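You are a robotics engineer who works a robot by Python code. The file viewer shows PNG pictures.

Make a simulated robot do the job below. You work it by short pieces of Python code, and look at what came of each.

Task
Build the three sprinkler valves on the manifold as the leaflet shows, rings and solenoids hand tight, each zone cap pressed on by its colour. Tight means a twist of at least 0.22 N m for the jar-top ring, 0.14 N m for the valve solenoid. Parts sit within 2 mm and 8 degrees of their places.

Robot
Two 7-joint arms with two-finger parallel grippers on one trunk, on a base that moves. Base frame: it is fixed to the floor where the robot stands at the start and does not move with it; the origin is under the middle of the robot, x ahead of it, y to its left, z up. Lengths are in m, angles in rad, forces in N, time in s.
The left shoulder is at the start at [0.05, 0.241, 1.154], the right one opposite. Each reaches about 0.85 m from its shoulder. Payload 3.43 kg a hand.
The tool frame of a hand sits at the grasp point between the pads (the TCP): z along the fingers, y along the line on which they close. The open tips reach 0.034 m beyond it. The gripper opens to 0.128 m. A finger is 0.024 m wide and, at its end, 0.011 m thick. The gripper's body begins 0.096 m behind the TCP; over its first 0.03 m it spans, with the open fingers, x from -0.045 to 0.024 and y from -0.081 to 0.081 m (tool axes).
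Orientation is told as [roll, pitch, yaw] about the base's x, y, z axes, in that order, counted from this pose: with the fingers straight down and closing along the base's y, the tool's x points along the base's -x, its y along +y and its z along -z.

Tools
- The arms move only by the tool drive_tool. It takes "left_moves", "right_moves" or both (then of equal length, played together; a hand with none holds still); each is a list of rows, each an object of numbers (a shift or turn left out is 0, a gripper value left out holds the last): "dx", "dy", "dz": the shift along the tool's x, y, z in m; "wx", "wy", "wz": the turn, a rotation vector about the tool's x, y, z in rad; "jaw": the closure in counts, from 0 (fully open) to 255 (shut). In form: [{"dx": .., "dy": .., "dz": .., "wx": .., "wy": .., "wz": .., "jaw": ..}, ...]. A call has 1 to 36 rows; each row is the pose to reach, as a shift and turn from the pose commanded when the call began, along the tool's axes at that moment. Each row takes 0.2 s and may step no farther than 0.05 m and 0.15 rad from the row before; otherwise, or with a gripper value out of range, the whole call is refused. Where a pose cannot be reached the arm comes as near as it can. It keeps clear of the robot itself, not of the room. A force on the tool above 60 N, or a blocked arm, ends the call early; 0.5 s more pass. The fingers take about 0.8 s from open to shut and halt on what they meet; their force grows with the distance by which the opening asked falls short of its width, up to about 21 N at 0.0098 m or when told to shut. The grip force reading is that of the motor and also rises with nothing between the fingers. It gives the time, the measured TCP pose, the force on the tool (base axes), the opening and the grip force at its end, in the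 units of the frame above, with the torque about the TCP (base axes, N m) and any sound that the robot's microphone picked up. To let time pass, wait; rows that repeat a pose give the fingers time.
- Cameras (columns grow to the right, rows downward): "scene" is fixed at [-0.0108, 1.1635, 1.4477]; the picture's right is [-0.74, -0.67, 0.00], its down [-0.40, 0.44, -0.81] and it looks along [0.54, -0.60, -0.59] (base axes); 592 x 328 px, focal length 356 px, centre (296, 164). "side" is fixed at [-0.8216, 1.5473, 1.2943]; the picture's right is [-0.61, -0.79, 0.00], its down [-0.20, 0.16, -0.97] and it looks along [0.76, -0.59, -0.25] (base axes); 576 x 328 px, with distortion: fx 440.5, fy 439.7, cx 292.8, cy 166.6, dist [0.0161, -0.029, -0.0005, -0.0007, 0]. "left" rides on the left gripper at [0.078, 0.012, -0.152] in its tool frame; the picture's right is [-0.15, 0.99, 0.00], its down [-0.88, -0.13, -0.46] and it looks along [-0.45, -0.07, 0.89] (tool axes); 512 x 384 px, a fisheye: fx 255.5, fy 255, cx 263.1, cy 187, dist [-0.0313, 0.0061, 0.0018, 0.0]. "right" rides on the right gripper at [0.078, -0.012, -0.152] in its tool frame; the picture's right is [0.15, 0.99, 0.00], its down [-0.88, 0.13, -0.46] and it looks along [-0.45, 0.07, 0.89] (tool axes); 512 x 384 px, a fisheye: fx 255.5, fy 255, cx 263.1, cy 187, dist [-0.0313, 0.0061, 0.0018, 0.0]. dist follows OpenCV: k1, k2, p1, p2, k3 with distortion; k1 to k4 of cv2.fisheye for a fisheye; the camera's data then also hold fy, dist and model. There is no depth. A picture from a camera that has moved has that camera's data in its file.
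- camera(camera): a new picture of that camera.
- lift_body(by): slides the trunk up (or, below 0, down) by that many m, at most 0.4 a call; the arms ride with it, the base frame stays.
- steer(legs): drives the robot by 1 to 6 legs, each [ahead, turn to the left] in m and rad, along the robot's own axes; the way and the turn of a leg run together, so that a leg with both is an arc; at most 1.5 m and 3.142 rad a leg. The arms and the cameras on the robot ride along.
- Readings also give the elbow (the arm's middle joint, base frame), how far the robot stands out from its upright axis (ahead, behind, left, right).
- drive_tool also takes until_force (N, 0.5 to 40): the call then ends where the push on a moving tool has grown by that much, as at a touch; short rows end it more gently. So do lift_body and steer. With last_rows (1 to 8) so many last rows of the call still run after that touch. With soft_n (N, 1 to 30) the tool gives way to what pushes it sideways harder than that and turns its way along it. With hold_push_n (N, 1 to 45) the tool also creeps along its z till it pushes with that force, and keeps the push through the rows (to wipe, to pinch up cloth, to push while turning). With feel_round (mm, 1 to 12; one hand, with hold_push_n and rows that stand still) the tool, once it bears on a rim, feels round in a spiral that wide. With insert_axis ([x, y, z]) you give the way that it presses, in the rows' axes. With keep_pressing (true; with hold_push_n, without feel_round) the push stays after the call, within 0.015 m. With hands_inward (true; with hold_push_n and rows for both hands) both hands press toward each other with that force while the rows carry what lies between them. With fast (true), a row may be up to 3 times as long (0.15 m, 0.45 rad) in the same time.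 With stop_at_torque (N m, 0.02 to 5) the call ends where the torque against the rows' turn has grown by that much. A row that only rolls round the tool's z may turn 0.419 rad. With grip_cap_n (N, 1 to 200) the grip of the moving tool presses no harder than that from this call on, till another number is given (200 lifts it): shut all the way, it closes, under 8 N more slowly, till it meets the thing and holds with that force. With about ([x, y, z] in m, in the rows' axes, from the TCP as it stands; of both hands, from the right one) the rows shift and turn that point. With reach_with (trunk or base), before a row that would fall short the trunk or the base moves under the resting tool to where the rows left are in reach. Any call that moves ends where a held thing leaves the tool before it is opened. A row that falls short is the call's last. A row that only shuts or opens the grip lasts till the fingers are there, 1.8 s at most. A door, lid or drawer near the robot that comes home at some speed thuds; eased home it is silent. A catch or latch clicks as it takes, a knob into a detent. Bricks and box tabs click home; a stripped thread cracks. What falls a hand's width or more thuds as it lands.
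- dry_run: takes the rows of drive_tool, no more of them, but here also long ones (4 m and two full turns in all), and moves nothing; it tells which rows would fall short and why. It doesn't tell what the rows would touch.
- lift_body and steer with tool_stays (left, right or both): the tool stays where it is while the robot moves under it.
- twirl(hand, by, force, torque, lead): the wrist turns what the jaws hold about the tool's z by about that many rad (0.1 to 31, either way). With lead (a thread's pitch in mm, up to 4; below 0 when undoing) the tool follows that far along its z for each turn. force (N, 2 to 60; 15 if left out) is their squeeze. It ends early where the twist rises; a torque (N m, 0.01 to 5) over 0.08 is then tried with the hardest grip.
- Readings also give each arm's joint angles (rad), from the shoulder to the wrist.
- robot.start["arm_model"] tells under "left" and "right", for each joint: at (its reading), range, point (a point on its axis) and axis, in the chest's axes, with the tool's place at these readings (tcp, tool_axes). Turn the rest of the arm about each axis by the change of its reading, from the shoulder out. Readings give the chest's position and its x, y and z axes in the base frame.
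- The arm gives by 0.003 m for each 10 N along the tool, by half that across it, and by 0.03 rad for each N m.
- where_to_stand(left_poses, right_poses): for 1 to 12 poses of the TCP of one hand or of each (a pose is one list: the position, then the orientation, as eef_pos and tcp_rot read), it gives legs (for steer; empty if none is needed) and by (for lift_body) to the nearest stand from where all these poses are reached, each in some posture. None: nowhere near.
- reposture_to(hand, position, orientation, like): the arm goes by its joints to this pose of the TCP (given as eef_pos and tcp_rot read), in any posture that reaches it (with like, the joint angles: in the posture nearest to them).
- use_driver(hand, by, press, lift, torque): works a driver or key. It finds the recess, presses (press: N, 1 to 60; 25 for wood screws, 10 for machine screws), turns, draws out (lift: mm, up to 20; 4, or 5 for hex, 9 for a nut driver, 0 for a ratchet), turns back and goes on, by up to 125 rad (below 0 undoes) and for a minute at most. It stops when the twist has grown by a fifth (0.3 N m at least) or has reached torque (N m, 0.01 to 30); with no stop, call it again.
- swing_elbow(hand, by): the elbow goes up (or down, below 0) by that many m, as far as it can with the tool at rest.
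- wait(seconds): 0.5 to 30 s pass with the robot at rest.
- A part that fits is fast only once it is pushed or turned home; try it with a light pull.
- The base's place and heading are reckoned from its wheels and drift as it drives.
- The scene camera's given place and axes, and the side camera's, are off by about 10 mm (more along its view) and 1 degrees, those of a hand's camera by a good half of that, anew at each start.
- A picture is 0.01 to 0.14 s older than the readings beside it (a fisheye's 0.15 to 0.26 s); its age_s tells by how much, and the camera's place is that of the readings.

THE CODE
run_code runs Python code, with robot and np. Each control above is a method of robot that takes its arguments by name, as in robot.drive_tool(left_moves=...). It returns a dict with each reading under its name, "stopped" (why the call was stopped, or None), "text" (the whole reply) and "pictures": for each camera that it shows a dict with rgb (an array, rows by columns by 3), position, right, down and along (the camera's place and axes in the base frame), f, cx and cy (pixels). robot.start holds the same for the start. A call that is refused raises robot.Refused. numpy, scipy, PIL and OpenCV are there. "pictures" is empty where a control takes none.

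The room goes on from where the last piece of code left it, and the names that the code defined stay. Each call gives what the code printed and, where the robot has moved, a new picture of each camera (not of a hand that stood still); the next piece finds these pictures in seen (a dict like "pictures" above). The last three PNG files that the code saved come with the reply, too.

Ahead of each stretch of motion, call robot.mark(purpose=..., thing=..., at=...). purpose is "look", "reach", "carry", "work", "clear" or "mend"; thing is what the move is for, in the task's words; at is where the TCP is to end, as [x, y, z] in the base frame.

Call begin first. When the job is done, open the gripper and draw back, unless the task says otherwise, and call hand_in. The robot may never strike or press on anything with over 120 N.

Request:
begin()

```text
The code runs in /workdir/runs/start0.
t: 0.0
left_eef_pos: [0.4068, 0.456, 1.0442]
left_tcp_rot: [0.001, 0.0, 0.003]
left_force: [-0.3, -0.2, -0.2]
left_torque: [-0.05, -0.01, 0.02]
left_finger_gap: 0.1278
left_grasp_force: 0.0
left_joint angles: [-0.283, 2.073, 0.286, 1.689, 2.046, -1.485, 0.243]
left_elbow: [0.1103, 0.5113, 1.2955]
right_eef_pos: [0.3044, -0.0183, 0.999]
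right_tcp_rot: [0.0, -0.001, 0.0]
right_force: [-0.5, 0.5, 0.3]
right_torque: [-0.02, -0.03, 0.0]
right_finger_gap: 0.1279
right_grasp_force: 0.2
right_joint angles: [1.602, 0.278, -1.319, 2.061, -1.419, 1.785, -1.337]
right_elbow: [0.3514, -0.3065, 1.1681]
trunk travel left (down, up): [-0.325, 0.076]
robot x, y, heading: [-0.0025, -0.0012, 0.002]
stands out: [0.452, 0.28, 0.577, 0.368]
chest position: [-0.0002, 0.0001, 1.1529]
chest axes: [[1.0, 0.0, 0.0], [0.0, 1.0, 0.0], [0.0, 0.0, 1.0]]
at 0 s; pictures: scene, right, left, side
```

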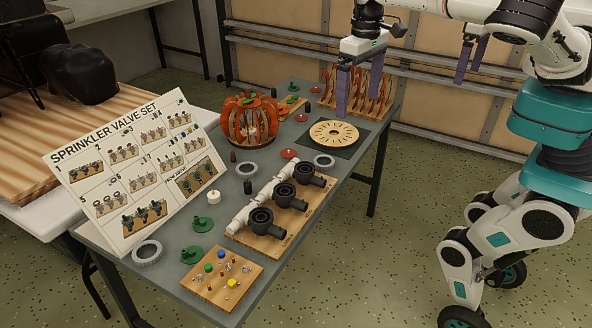

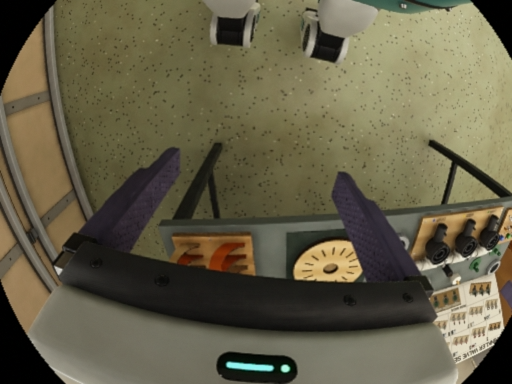

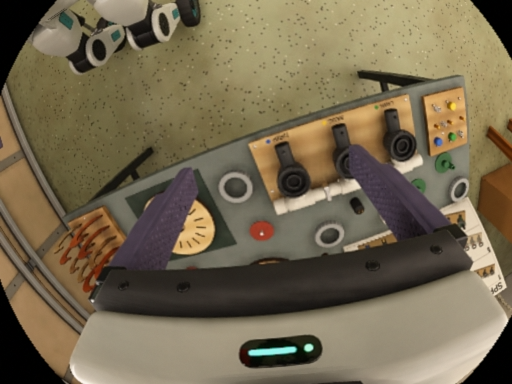

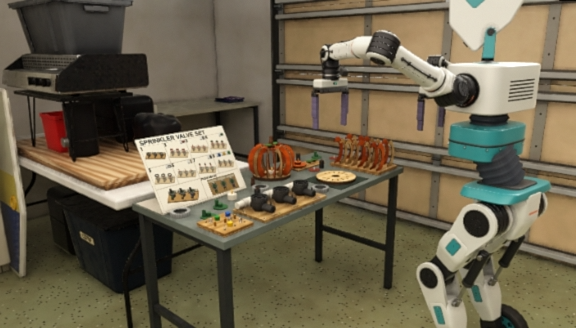

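```python
import cv2, json
from PIL import Image
def save(img, name, crop=None, s=1, interp=cv2.INTER_CUBIC):
    if crop is not None:
        x0,y0,x1,y1=crop
        img=img[y0:y1,x0:x1]
    img=cv2.resize(np.ascontiguousarray(img),None,fx=s,fy=s,interpolation=interp)
    Image.fromarray(img).save(name)
st=robot.start
print(st.keys())
for k,v in st['pictures'].items():
    print(k,{a:(b if a!='rgb' else b.shape) for a,b in v.items()})
print(json.dumps(st['arm_model'],default=str))
P=st['pictures']
save(P['scene']['rgb'],'a.png',(30,75,250,275),5)
save(P['scene']['rgb'],'b.png',(120,70,410,328),4)
save(P['left']['rgb'],'c.png',(200,60,512,300),4)
```

```text
dict_keys(['stopped', 'text', 't', 'left_eef_pos', 'left_tcp_rot', 'left_force', 'left_torque', 'left_finger_gap', 'left_grasp_force', 'left_joint angles', 'left_elbow', 'right_eef_pos', 'right_tcp_rot', 'right_force', 'right_torque', 'right_finger_gap', 'right_grasp_force', 'right_joint angles', 'right_elbow', 'trunk travel left (down, up)', 'robot x, y, heading', 'stands out', 'chest position', 'chest axes', 'pictures', 'arm_model'])
scene {'position': array([-0.0108,  1.1635,  1.4477]), 'right': array([-0.7392, -0.6735,  0.    ]), 'down': array([-0.3967,  0.4353, -0.8081]), 'along': array([ 0.5443, -0.5973, -0.589 ]), 'f': 356.4, 'cx': 296.0, 'cy': 164.0, 'age_s': 0.052, 'rgb': (328, 592, 3)}
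right {'position': array([ 0.2282, -0.029 ,  1.1519]), 'right': array([-1.456e-01,  9.893e-01,  9.000e-04]), 'down': array([0.8806, 0.1292, 0.4559]), 'along': array([ 0.4508,  0.0672, -0.8901]), 'f': 255.5, 'cx': 263.1, 'cy': 187.0, 'fy': 255.0, 'dist': array([-0.0313,  0.0061,  0.0018,  0.    ]), 'model': 'fisheye', 'age_s': 0.178, 'rgb': (384, 512, 3)}
left {'position': array([0.3312, 0.4659, 1.1956]), 'right': array([ 1.443e-01,  9.896e-01, -2.000e-04]), 'down': array([ 0.8794, -0.1282,  0.4584]), 'along': array([ 0.4536, -0.0663, -0.8888]), 'f': 255.5, 'cx': 263.1, 'cy': 187.0, 'fy': 255.0, 'dist': array([-0.0313,  0.0061,  0.0018,  0.    ]), 'model': 'fisheye', 'age_s': 0.19, 'rgb': (384, 512, 3)}
side {'position': array([-0.8216,  1.5473,  1.2943]), 'right': array([-0.6139, -0.7894,  0.    ]), 'down': array([-0.1997,  0.1554, -0.9675]), 'along': array([ 0.7637, -0.594 , -0.253 ]), 'f': 440.5, 'cx': 292.8, 'cy': 166.6, 'fy': 439.7, 'dist': array([ 0.0161, -0.029 , -0.0005, -0.0007,  0.    ]), 'model': 'radial', 'age_s': 0.026, 'rgb': (328, 576, 3)}
{"left": {"at": [-0.28274, 2.07328, 0.28536, 1.68878, 2.04518, -1.4851, 0.2419], "range": [[-1.15192, 2.96706], [-0.40143, 2.56563], [-2.56563, 2.56563], [0.03491, 2.51327], [-2.86234, 2.86234], [-2.00713, 2.00713], [-3.00197, 3.00197]], "point": [[0.05, 0.1767, 0.0], [0.05, 0.2411, 0.0], [0.0625, 0.3227, 0.043], [0.1115, 0.5101, 0.1427], [0.2093, 0.5044, 0.1437], [0.4067, 0.4559, 0.1263], [0.4068, 0.4559, 0.0713]], "axis": [[0.0, -1.0, 0.0], [0.9603, 0.0, -0.2791], [-0.1344, -0.8764, -0.4624], [0.0357, 0.462, -0.8861], [-0.9676, 0.2378, 0.085], [-0.2387, -0.9711, -0.0004], [-0.0008, -0.0002, 1.0]], "slides": [false, false, false, false, false, false, false], "tcp": [0.4069, 0.4559, -0.1097], "tool_axes": [[-1.0, -0.0009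, -0.0008], [-0.0009, 1.0, 0.0002], [0.0008, 0.0002, -1.0]]}, "right": {"at": [1.60291, 0.27663, -1.31895, 2.06176, -1.41808, 1.78495, -1.33605], "range": [[-1.15192, 2.96706], [-0.40143, 2.56563], [-2.56563, 2.56563], [0.03491, 2.51327], [-2.86234, 2.86234], [-2.00713, 2.00713], [-3.00197, 3.00197]], "point": [[0.05, -0.1768, 0.0], [0.05, -0.2412, 0.0], [0.1394, -0.2666, 0.0029], [0.3532, -0.3072, 0.0147], [0.3507, -0.212, 0.0381], [0.3044, -0.0181, 0.0815], [0.3044, -0.0181, 0.0265]], "axis": [[0.0, -1.0, 0.0], [0.0321, 0.0, -0.9995], [0.9615, -0.2732, 0.0309], [-0.0991, -0.2397, 0.9658], [-0.2273, 0.9503, 0.2126], [-0.9726, -0.2326, -0.0001], [0.0, 0.0001, -1.0]], "slides": [false, false, false, false, false, false, false], "tcp": [0.3044, -0.0181, -0.1545], "tool_axes": [[-1.0, 0.0, 0.0], [0.0, 1.0, 0.0001], [0.0, 0.0001, -1.0]]}}
at 0 s; pictures: a.png, b.png, c.png
```

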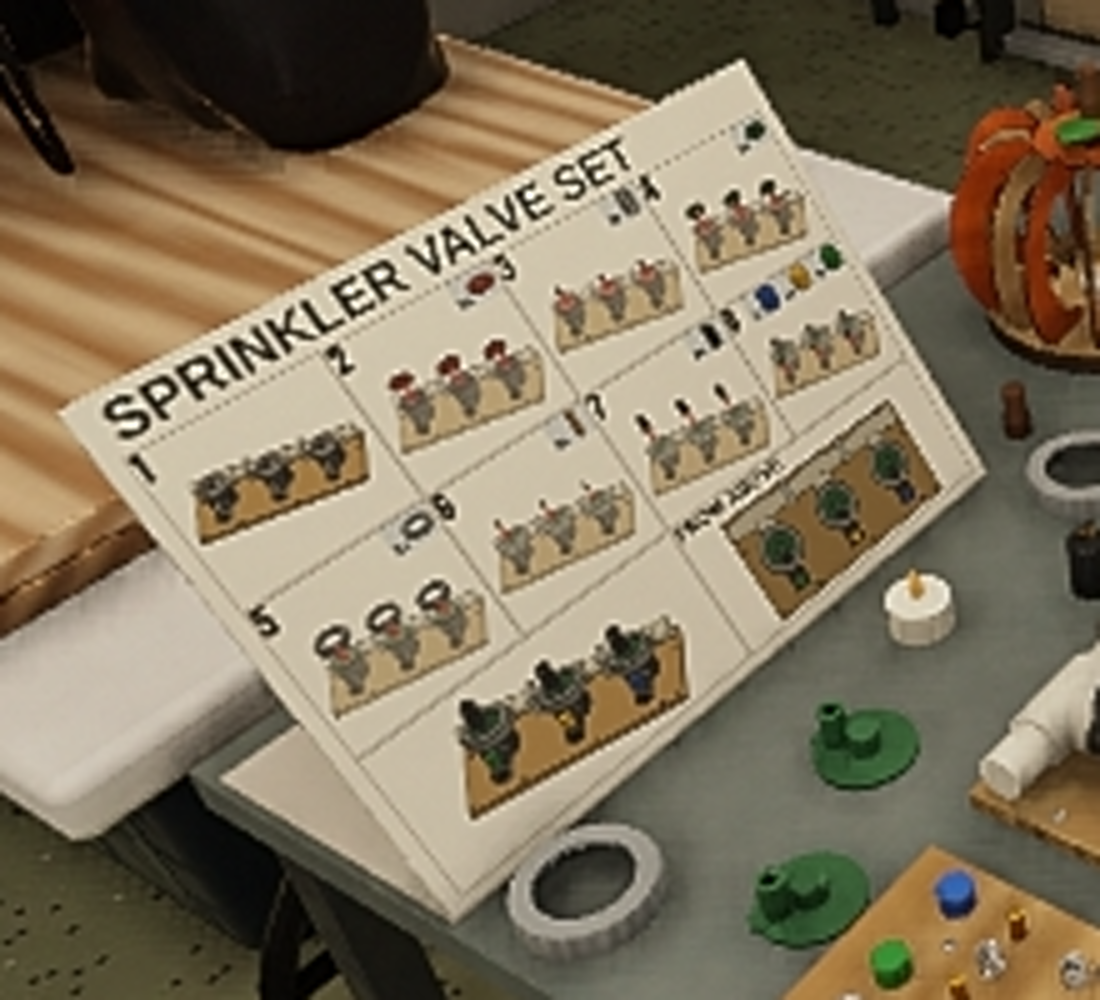

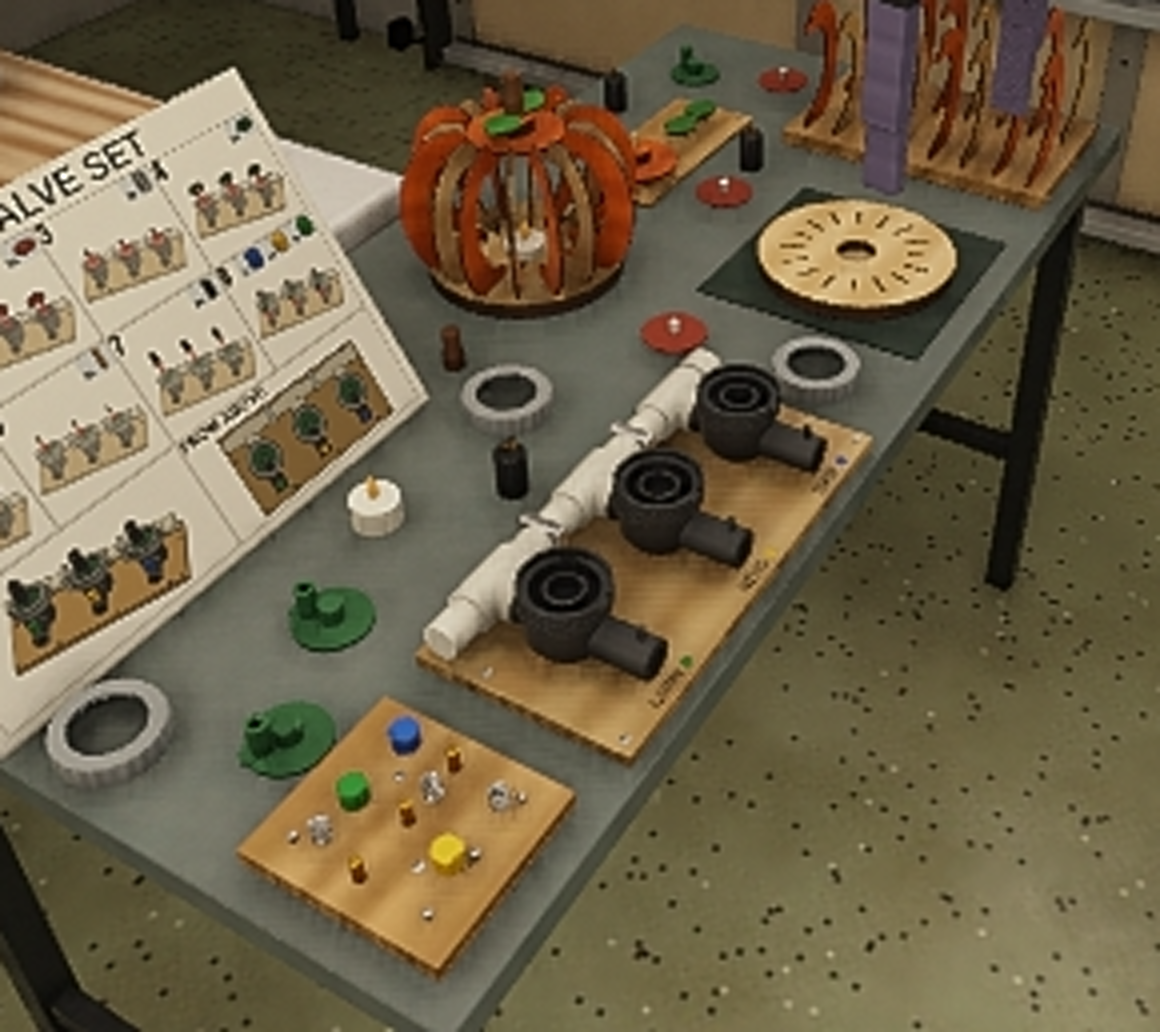

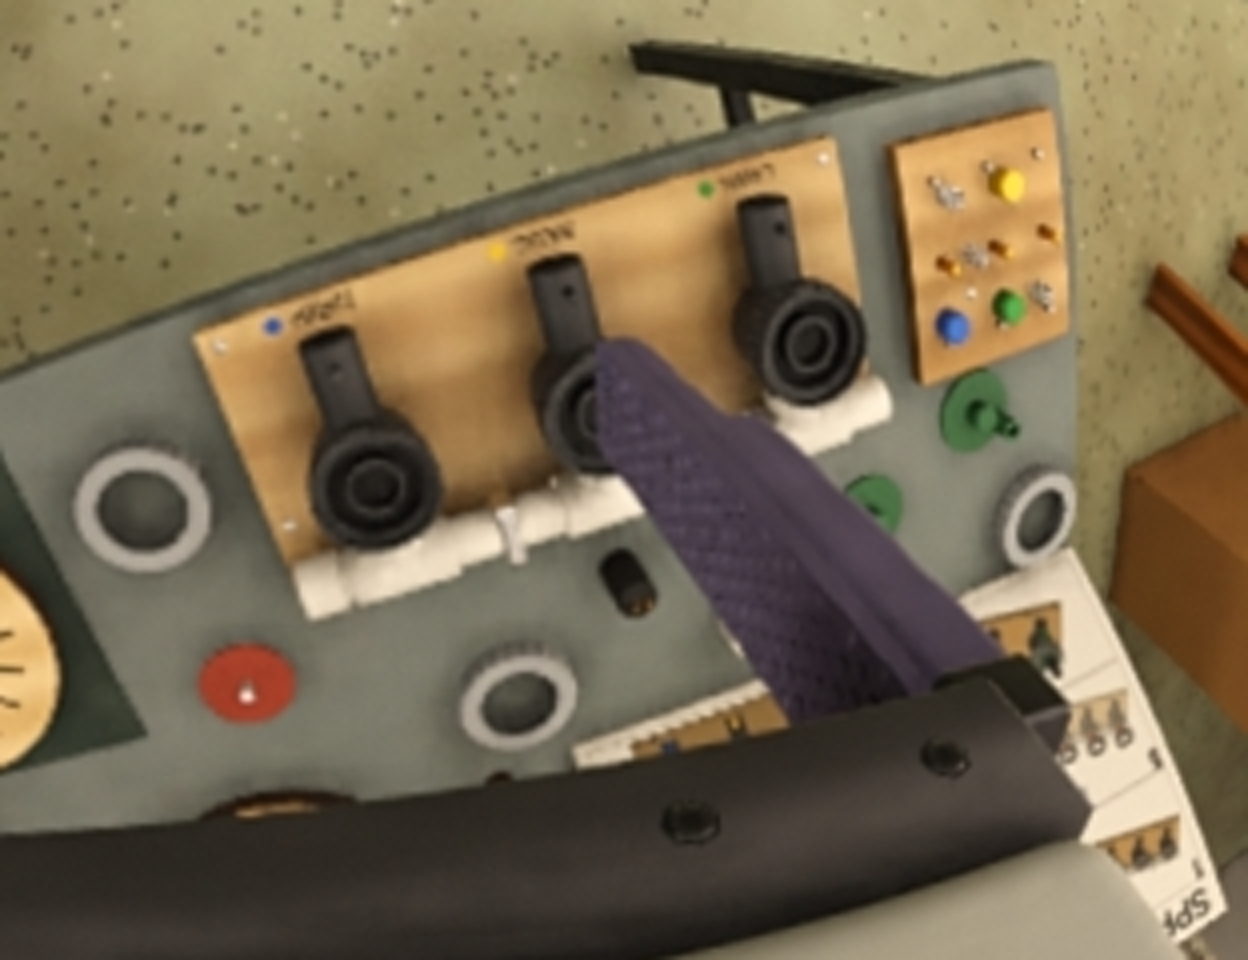

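```python
import time
from scipy.spatial.transform import Rotation as Rot
def grab(cam,n=6):
    ims=[];p=None
    for i in range(n):
        r=robot.camera(camera=cam)
        p=r['pictures'][cam]; ims.append(p['rgb'].astype(np.float32))
    p=dict(p); p['rgb']=np.clip(np.mean(ims,0)+.5,0,255).astype(np.uint8); p['sd']=float(np.std(ims,0).mean())
    return p
t0=time.time()
S0={c:grab(c,8) for c in ['scene','side','left','right']}
print(time.time()-t0,{c:S0[c]['sd'] for c in S0})
r=robot.camera(camera='scene'); print(r['text'], r.keys())
save(S0['side']['rgb'],'a.png',(125,115,255,225),8,cv2.INTER_LANCZOS4)
save(S0['side']['rgb'],'b.png',(160,125,410,255),5,cv2.INTER_LANCZOS4)
save(S0['right']['rgb'],'c.png',(380,180,512,384),6,cv2.INTER_LANCZOS4)
```

```text
22.321441411972046 {'scene': 0.6890202164649963, 'side': 0.7129884362220764, 'left': 5.065982818603516, 'right': 3.2708733081817627}
taken dict_keys(['stopped', 'text', 'taken', 'pictures'])
at 0 s; pictures: a.png, b.png, c.png
```

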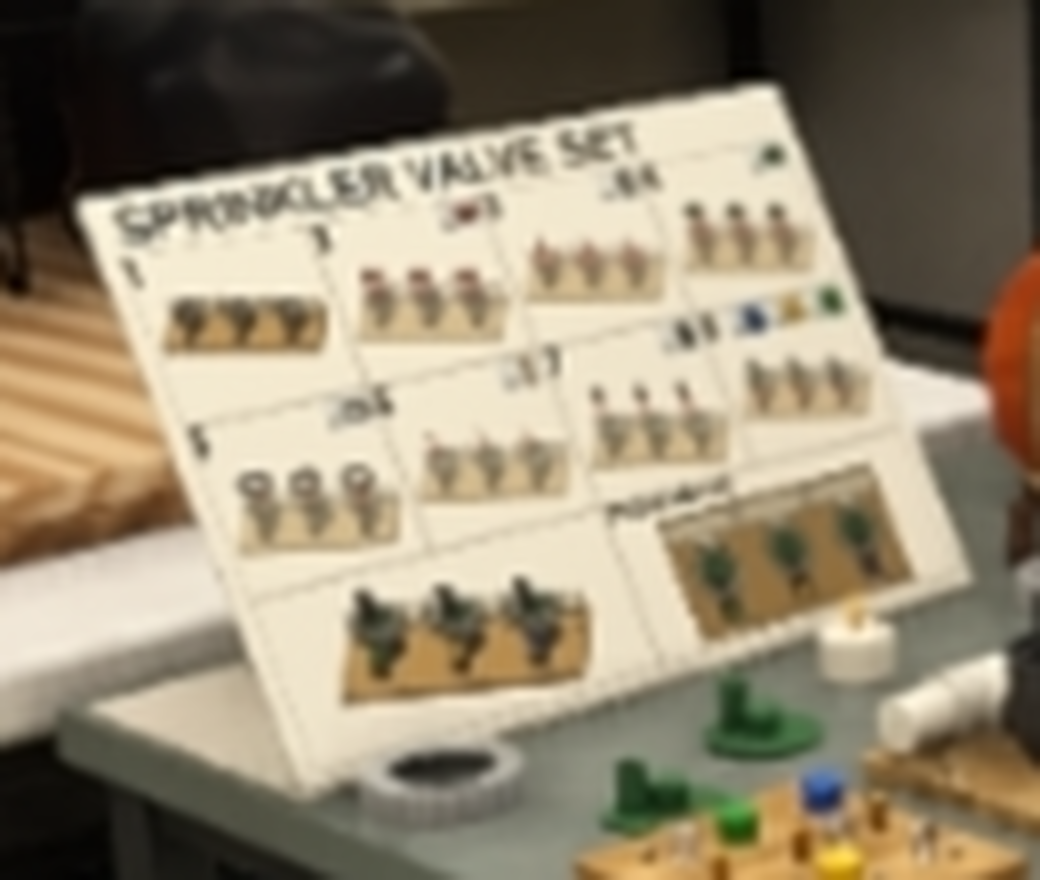

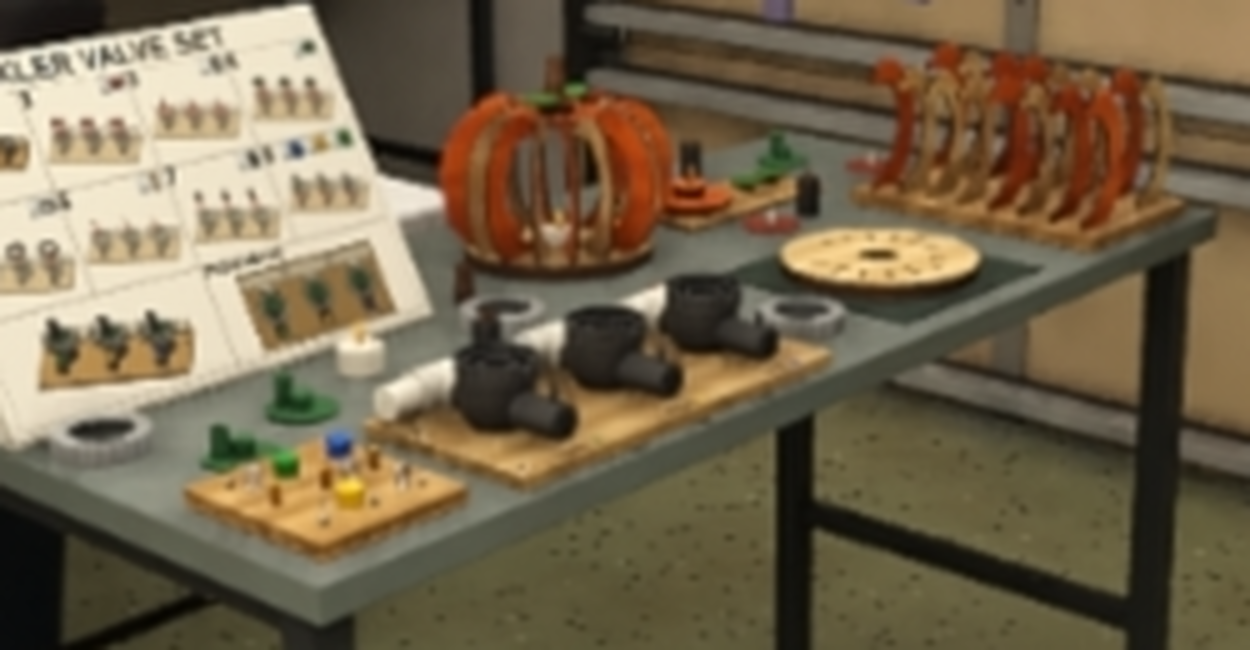

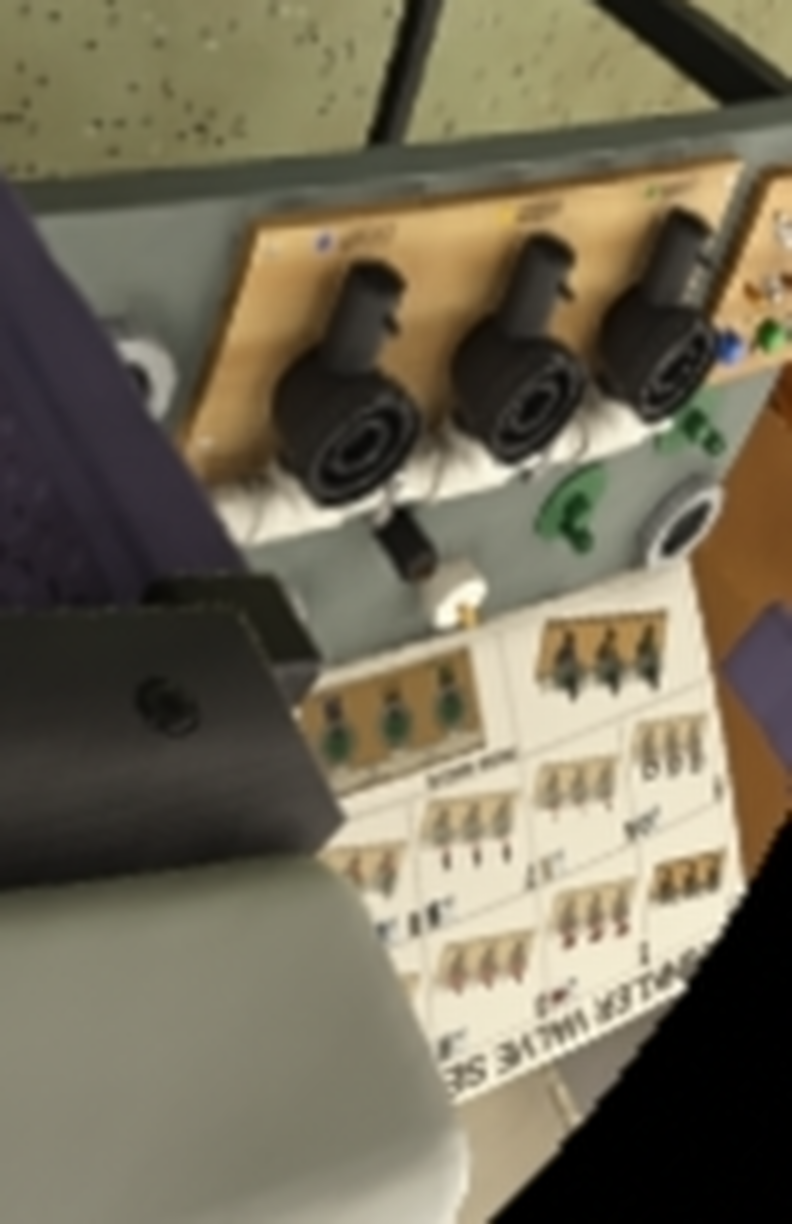

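```python
def camR(p):
    R=np.stack([p['right'],p['down'],p['along']],1).astype(float)
    U,_,V=np.linalg.svd(R); return U@V
def proj(p,X):
    X=np.atleast_2d(np.asarray(X,float)); c=(X-p['position'])@camR(p)
    f=p['f']; fy=p.get('fy',f); m=p.get('model')
    if m=='fisheye':
        r=np.hypot(c[:,0],c[:,1]); th=np.arctan2(r,c[:,2]); k=p['dist']
        td=th*(1+k[0]*th**2+k[1]*th**4+k[2]*th**6+k[3]*th**8); s=td/np.maximum(r,1e-12)
        x=c[:,0]*s;y=c[:,1]*s
    else:
        x=c[:,0]/c[:,2];y=c[:,1]/c[:,2]
        if m=='radial':
            k1,k2,p1,p2,k3=p['dist']; r2=x*x+y*y; g=1+k1*r2+k2*r2*r2+k3*r2**3
            x,y=x*g+2*p1*x*y+p2*(r2+2*x*x), y*g+p1*(r2+2*y*y)+2*p2*x*y
    return np.stack([f*x+p['cx'],fy*y+p['cy']],1)
def ray(p,uv):
    uv=np.atleast_2d(np.asarray(uv,float)); f=p['f']; fy=p.get('fy',f); m=p.get('model')
    x=(uv[:,0]-p['cx'])/f; y=(uv[:,1]-p['cy'])/fy
    if m=='fisheye':
        td=np.hypot(x,y); th=td.copy(); k=p['dist']
        for i in range(15): th=td/(1+k[0]*th**2+k[1]*th**4+k[2]*th**6+k[3]*th**8)
        s=np.sin(th)/np.maximum(td,1e-12); c=np.stack([x*s,y*s,np.cos(th)],1)
    else:
        if m=='radial':
            K=np.array([[f,0,p['cx']],[0,fy,p['cy']],[0,0,1.]])
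            u=cv2.undistortPoints(uv.reshape(-1,1,2),K,np.array(p['dist'],float)).reshape(-1,2); x,y=u[:,0],u[:,1]
        c=np.stack([x,y,np.ones_like(x)],1); c/=np.linalg.norm(c,axis=1)[:,None]
    return c@camR(p).T
def onz(p,uv,z):
    d=ray(p,uv); t=(z-p['position'][2])/d[:,2]; return np.squeeze(p['position']+d*t[:,None])
def tri(obs):
    A=np.zeros((3,3));b=np.zeros(3)
    for p,uv in obs:
        d=ray(p,uv)[0]; M=np.eye(3)-np.outer(d,d); A+=M;b+=M@p['position']
    X=np.linalg.solve(A,b)
    return X,[np.round(proj(p,X)[0]-np.array(uv),1).tolist() for p,uv in obs]
def zoom(p,name,crop,s,grid=10,marks=None,gamma=1.0):
    img=p['rgb'] if isinstance(p,dict) else p
    x0,y0,x1,y1=[int(v) for v in crop]; x0=max(x0,0);y0=max(y0,0)
    im=img[y0:y1,x0:x1].astype(np.float32)
    if gamma!=1: im=255*(im/255)**gamma
    im=np.clip(cv2.resize(im,None,fx=s,fy=s,interpolation=cv2.INTER_CUBIC),0,255).astype(np.uint8).copy()
    H,W=im.shape[:2]
    if grid:
        for u in range((x0//grid+1)*grid,x1,grid):
            X=int((u-x0+.5)*s); cv2.line(im,(X,0),(X,8),(255,255,0),1); cv2.putText(im,str(u),(X-12,20),0,.38,(255,255,0),1)
        for v in range((y0//grid+1)*grid,y1,grid):
            Y=int((v-y0+.5)*s); cv2.line(im,(0,Y),(8,Y),(255,255,0),1); cv2.putText(im,str(v),(10,Y+4),0,.38,(255,255,0),1)
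    if marks is not None:
        for m in np.atleast_2d(marks):
            cv2.circle(im,(int(round((m[0]-x0+.5)*s-.5)),int(round((m[1]-y0+.5)*s-.5))),1,(0,255,255),-1)
    if name: Image.fromarray(im).save(name)
    return im
np.set_printoptions(precision=4,suppress=True,linewidth=150)
def cz(xy,crop,s): return np.array([crop[0]+(xy[0]+.5)/s-.5,crop[1]+(xy[1]+.5)/s-.5])
sc=lambda x,y:cz((x,y),(120,70),4); lf=lambda x,y:cz((x,y),(200,60),4); sd=lambda x,y:cz((x,y),(160,125),5); rt=lambda x,y:cz((x,y),(380,180),6)
C=st['pictures']
pts={'valveL':[(C['scene'],sc(565,585)),(C['left'],lf(808,345)),(C['side'],sd(497,357)),(C['right'],rt(675,372))],
'valveR':[(C['scene'],sc(738,392)),(C['left'],lf(376,490)),(C['side'],sd(702,286)),(C['right'],rt(358,448))],
'ringR':[(C['scene'],sc(815,358)),(C['left'],lf(143,510)),(C['side'],sd(803,310))],
'ringL':[(C['scene'],sc(108,723)),(C['left'],lf(1040,520)),(C['side'],sd(100,430)),(C['right'],rt(688,524))],
'dia':[(C['scene'],sc(674,333)),(C['left'],lf(247,683))],
'yel':[(C['scene'],sc(447,848)),(C['left'],lf(1008,184)),(C['side'],sd(349,487))],
'boardc':[(C['scene'],sc(632,757)),(C['left'],lf(836,138)),(C['side'],sd(527,478)),(C['right'],rt(742,157))],
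'boardc2':[(C['scene'],sc(871,434)),(C['left'],lf(193,333)),(C['side'],sd(830,350)),(C['right'],rt(252,228))],
'tablec':[(C['left'],lf(1055,62)),(C['side'],sd(325,590))],
}
for k,o in pts.items(): print(k,*tri(o))
ims=[robot.camera(camera='left')['pictures']['left']['rgb'].astype(float) for i in range(3)]
print([i.mean((0,1)) for i in ims],[np.abs(ims[0]-i).mean() for i in ims])
```

```text
valveL [0.502  0.7056 0.7741] [[8.6, 1.3], [-2.6, 2.9], [-6.0, -0.4], [1.0, 0.2]]
valveR [0.5485 0.4776 0.7761] [[7.5, 3.5], [-7.2, 3.4], [-6.4, -0.3], [2.0, 1.7]]
ringR [0.5608 0.3623 0.7379] [[7.2, 4.3], [-6.2, 2.5], [-7.3, -1.9]]
ringL [0.6621 0.953  0.7262] [[11.2, 0.9], [-0.4, 2.3], [-6.4, -0.5], [0.7, 0.3]]
dia [0.6941 0.4141 0.7336] [[3.2, 2.9], [2.3, 6.2]]
yel [0.4292 0.8726 0.7349] [[9.3, -0.0], [-0.3, 1.5], [-5.9, -0.6]]
boardc [0.4037 0.7484 0.7213] [[7.8, 0.8], [-3.7, 0.2], [-6.7, -1.1], [0.5, 0.2]]
boardc2 [0.4763 0.399  0.7241] [[6.7, 4.1], [-8.0, 3.0], [-6.2, -0.4], [1.9, 2.0]]
tablec [0.3478 0.9256 0.7079] [[-3.4, -3.2], [-2.8, -2.0]]
[array([130.0646, 116.8744,  89.8493]), array([127.2601, 114.3195,  87.8289]), array([121.0046, 108.6517,  83.3244])] [np.float64(0.0), np.float64(2.5148790147569446), np.float64(7.951363457573785)]
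at 0 s; pictures: none, as the robot has not moved
```

```python
zoom(S0['scene'],'a.png',(250,60,410,190),8)
zoom(S0['scene'],'b.png',(120,170,290,328),7)
zoom(S0['scene'],'c.png',(200,135,345,265),8)
```

```text
at 0 s; pictures: a.png, b.png, c.png
```

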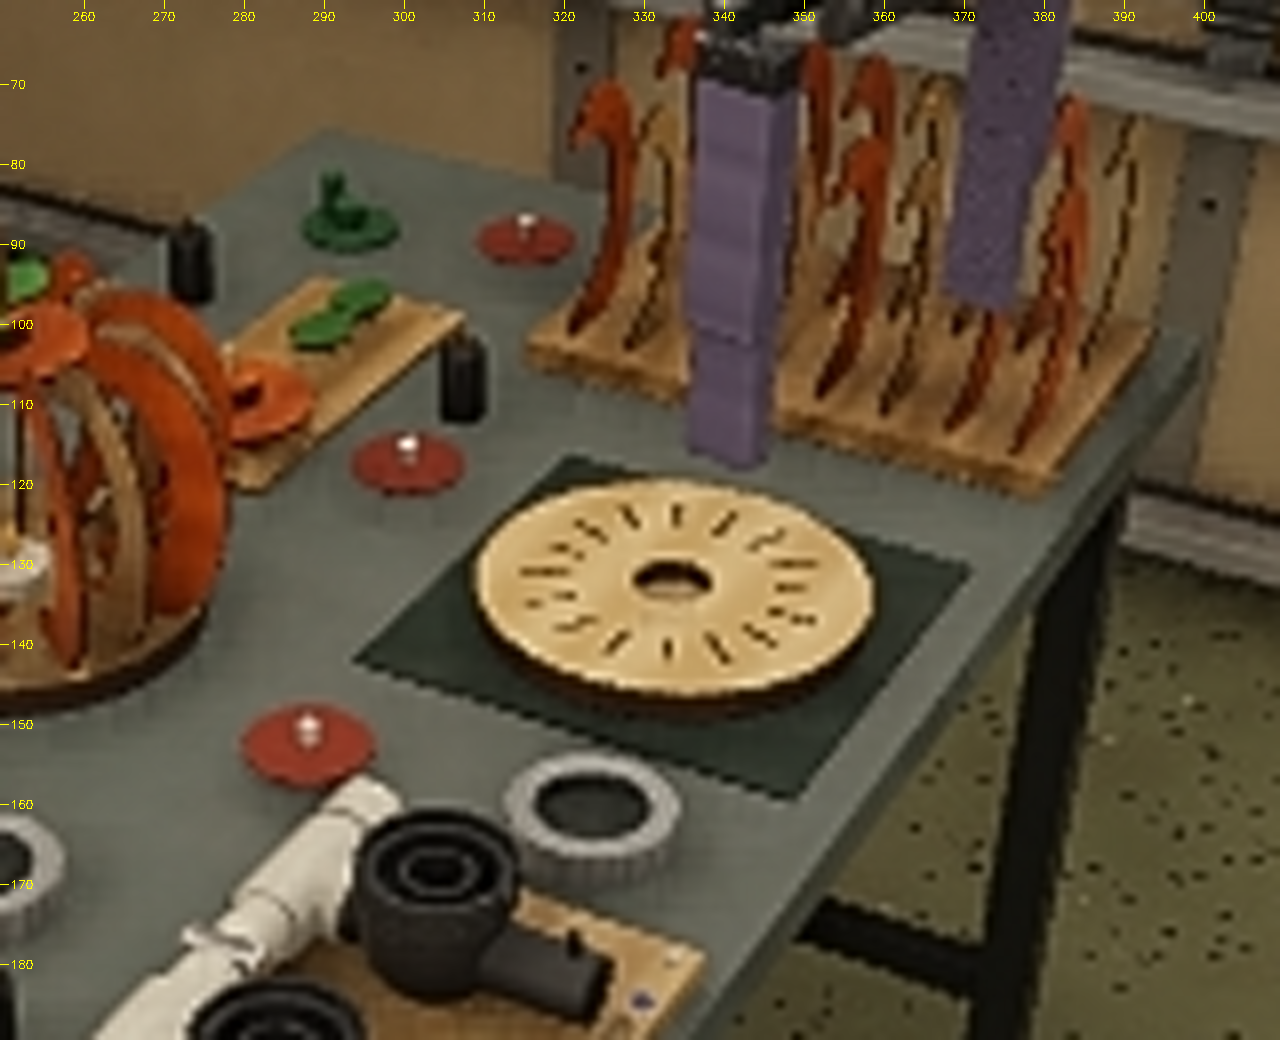

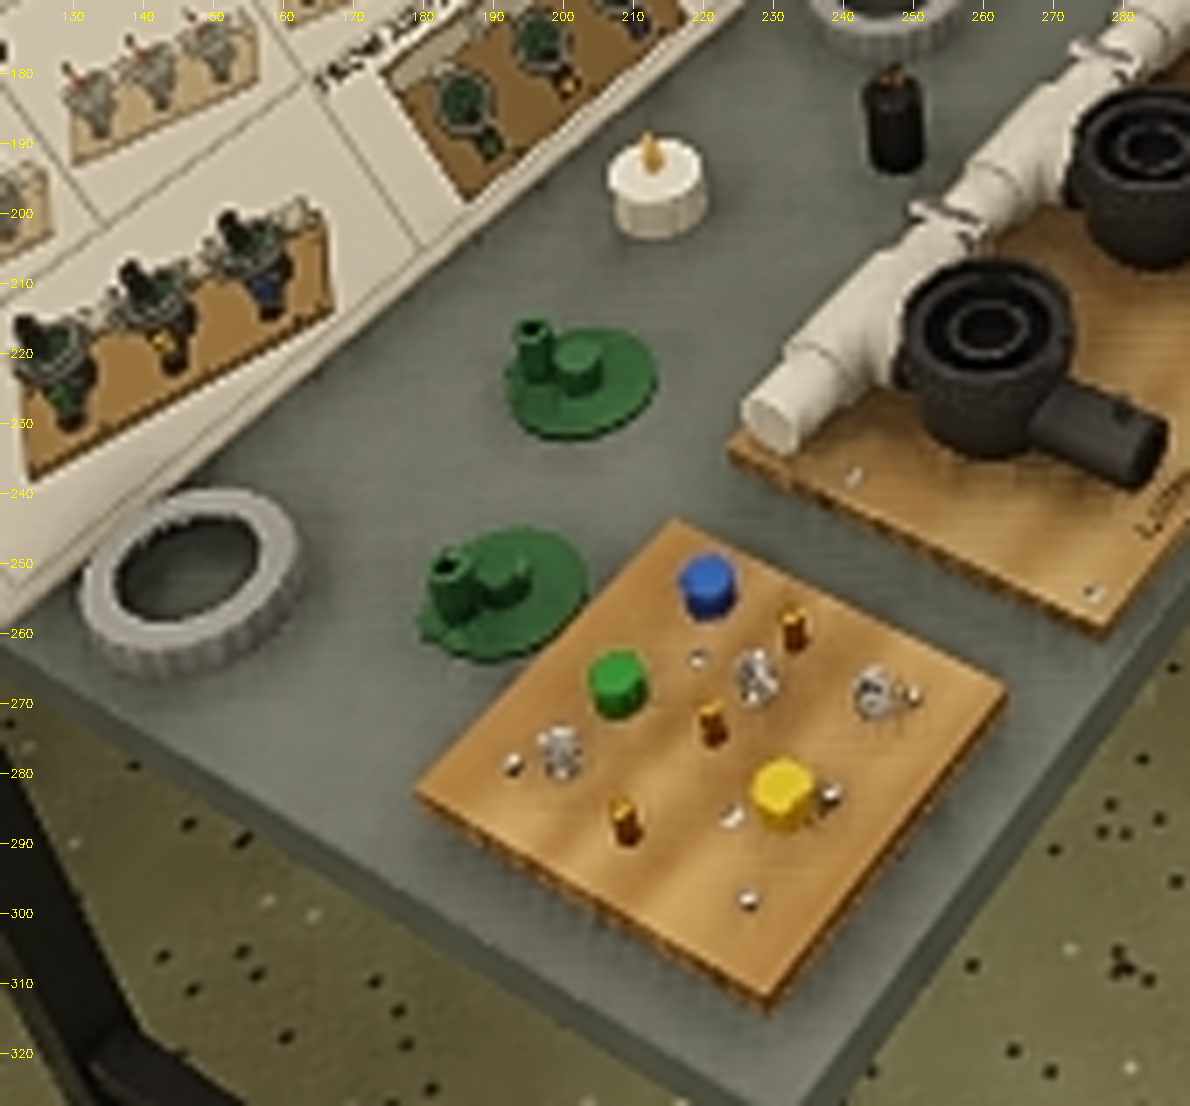

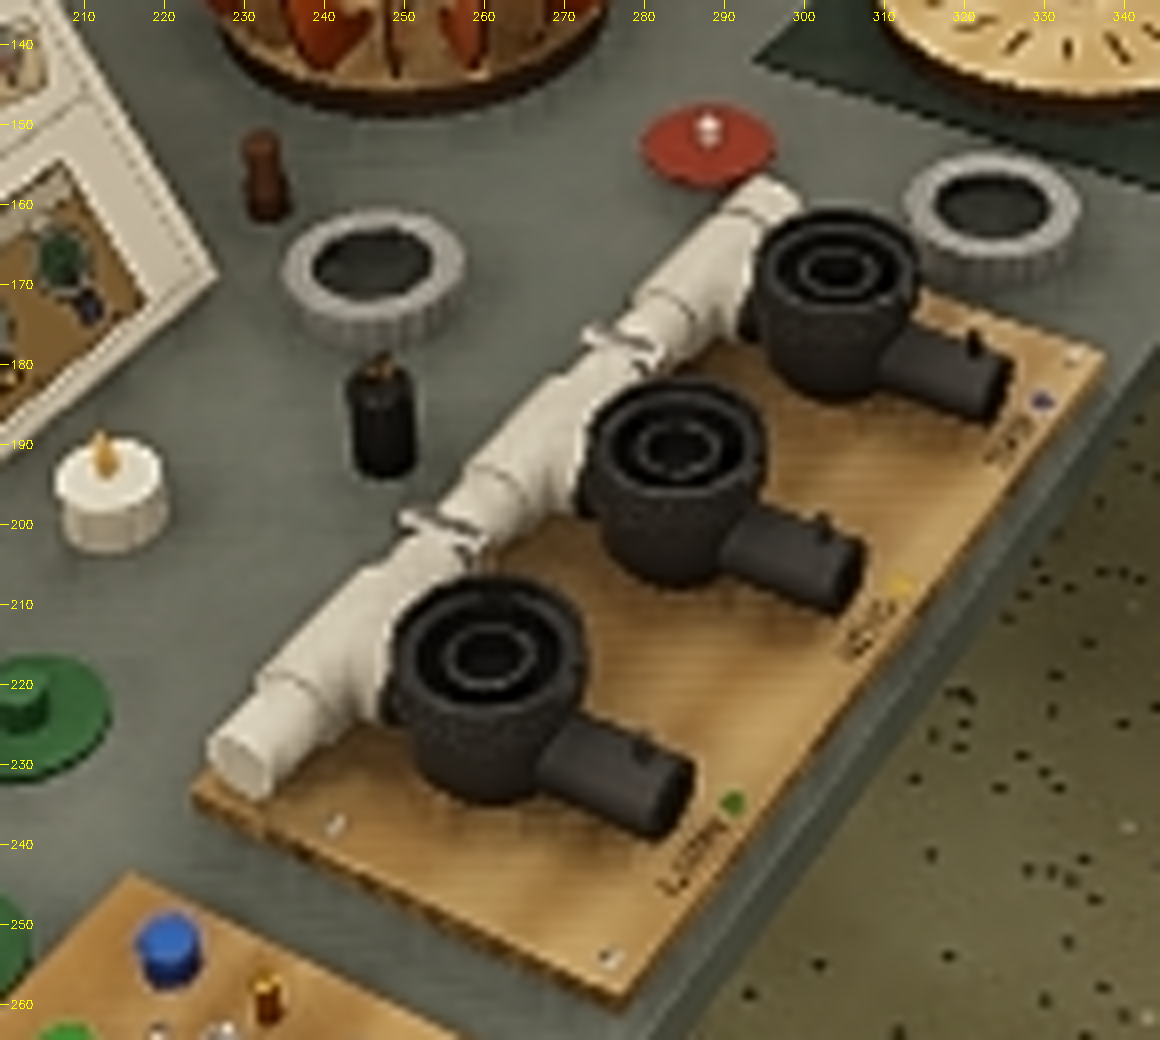

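```python
zoom(S0['left'],'a.png',(350,65,490,215),8)
zoom(S0['left'],'b.png',(200,110,370,275),7)
zoom(S0['right'],'c.png',(150,200,440,310),4)
```

```text
at 0 s; pictures: a.png, b.png, c.png
```

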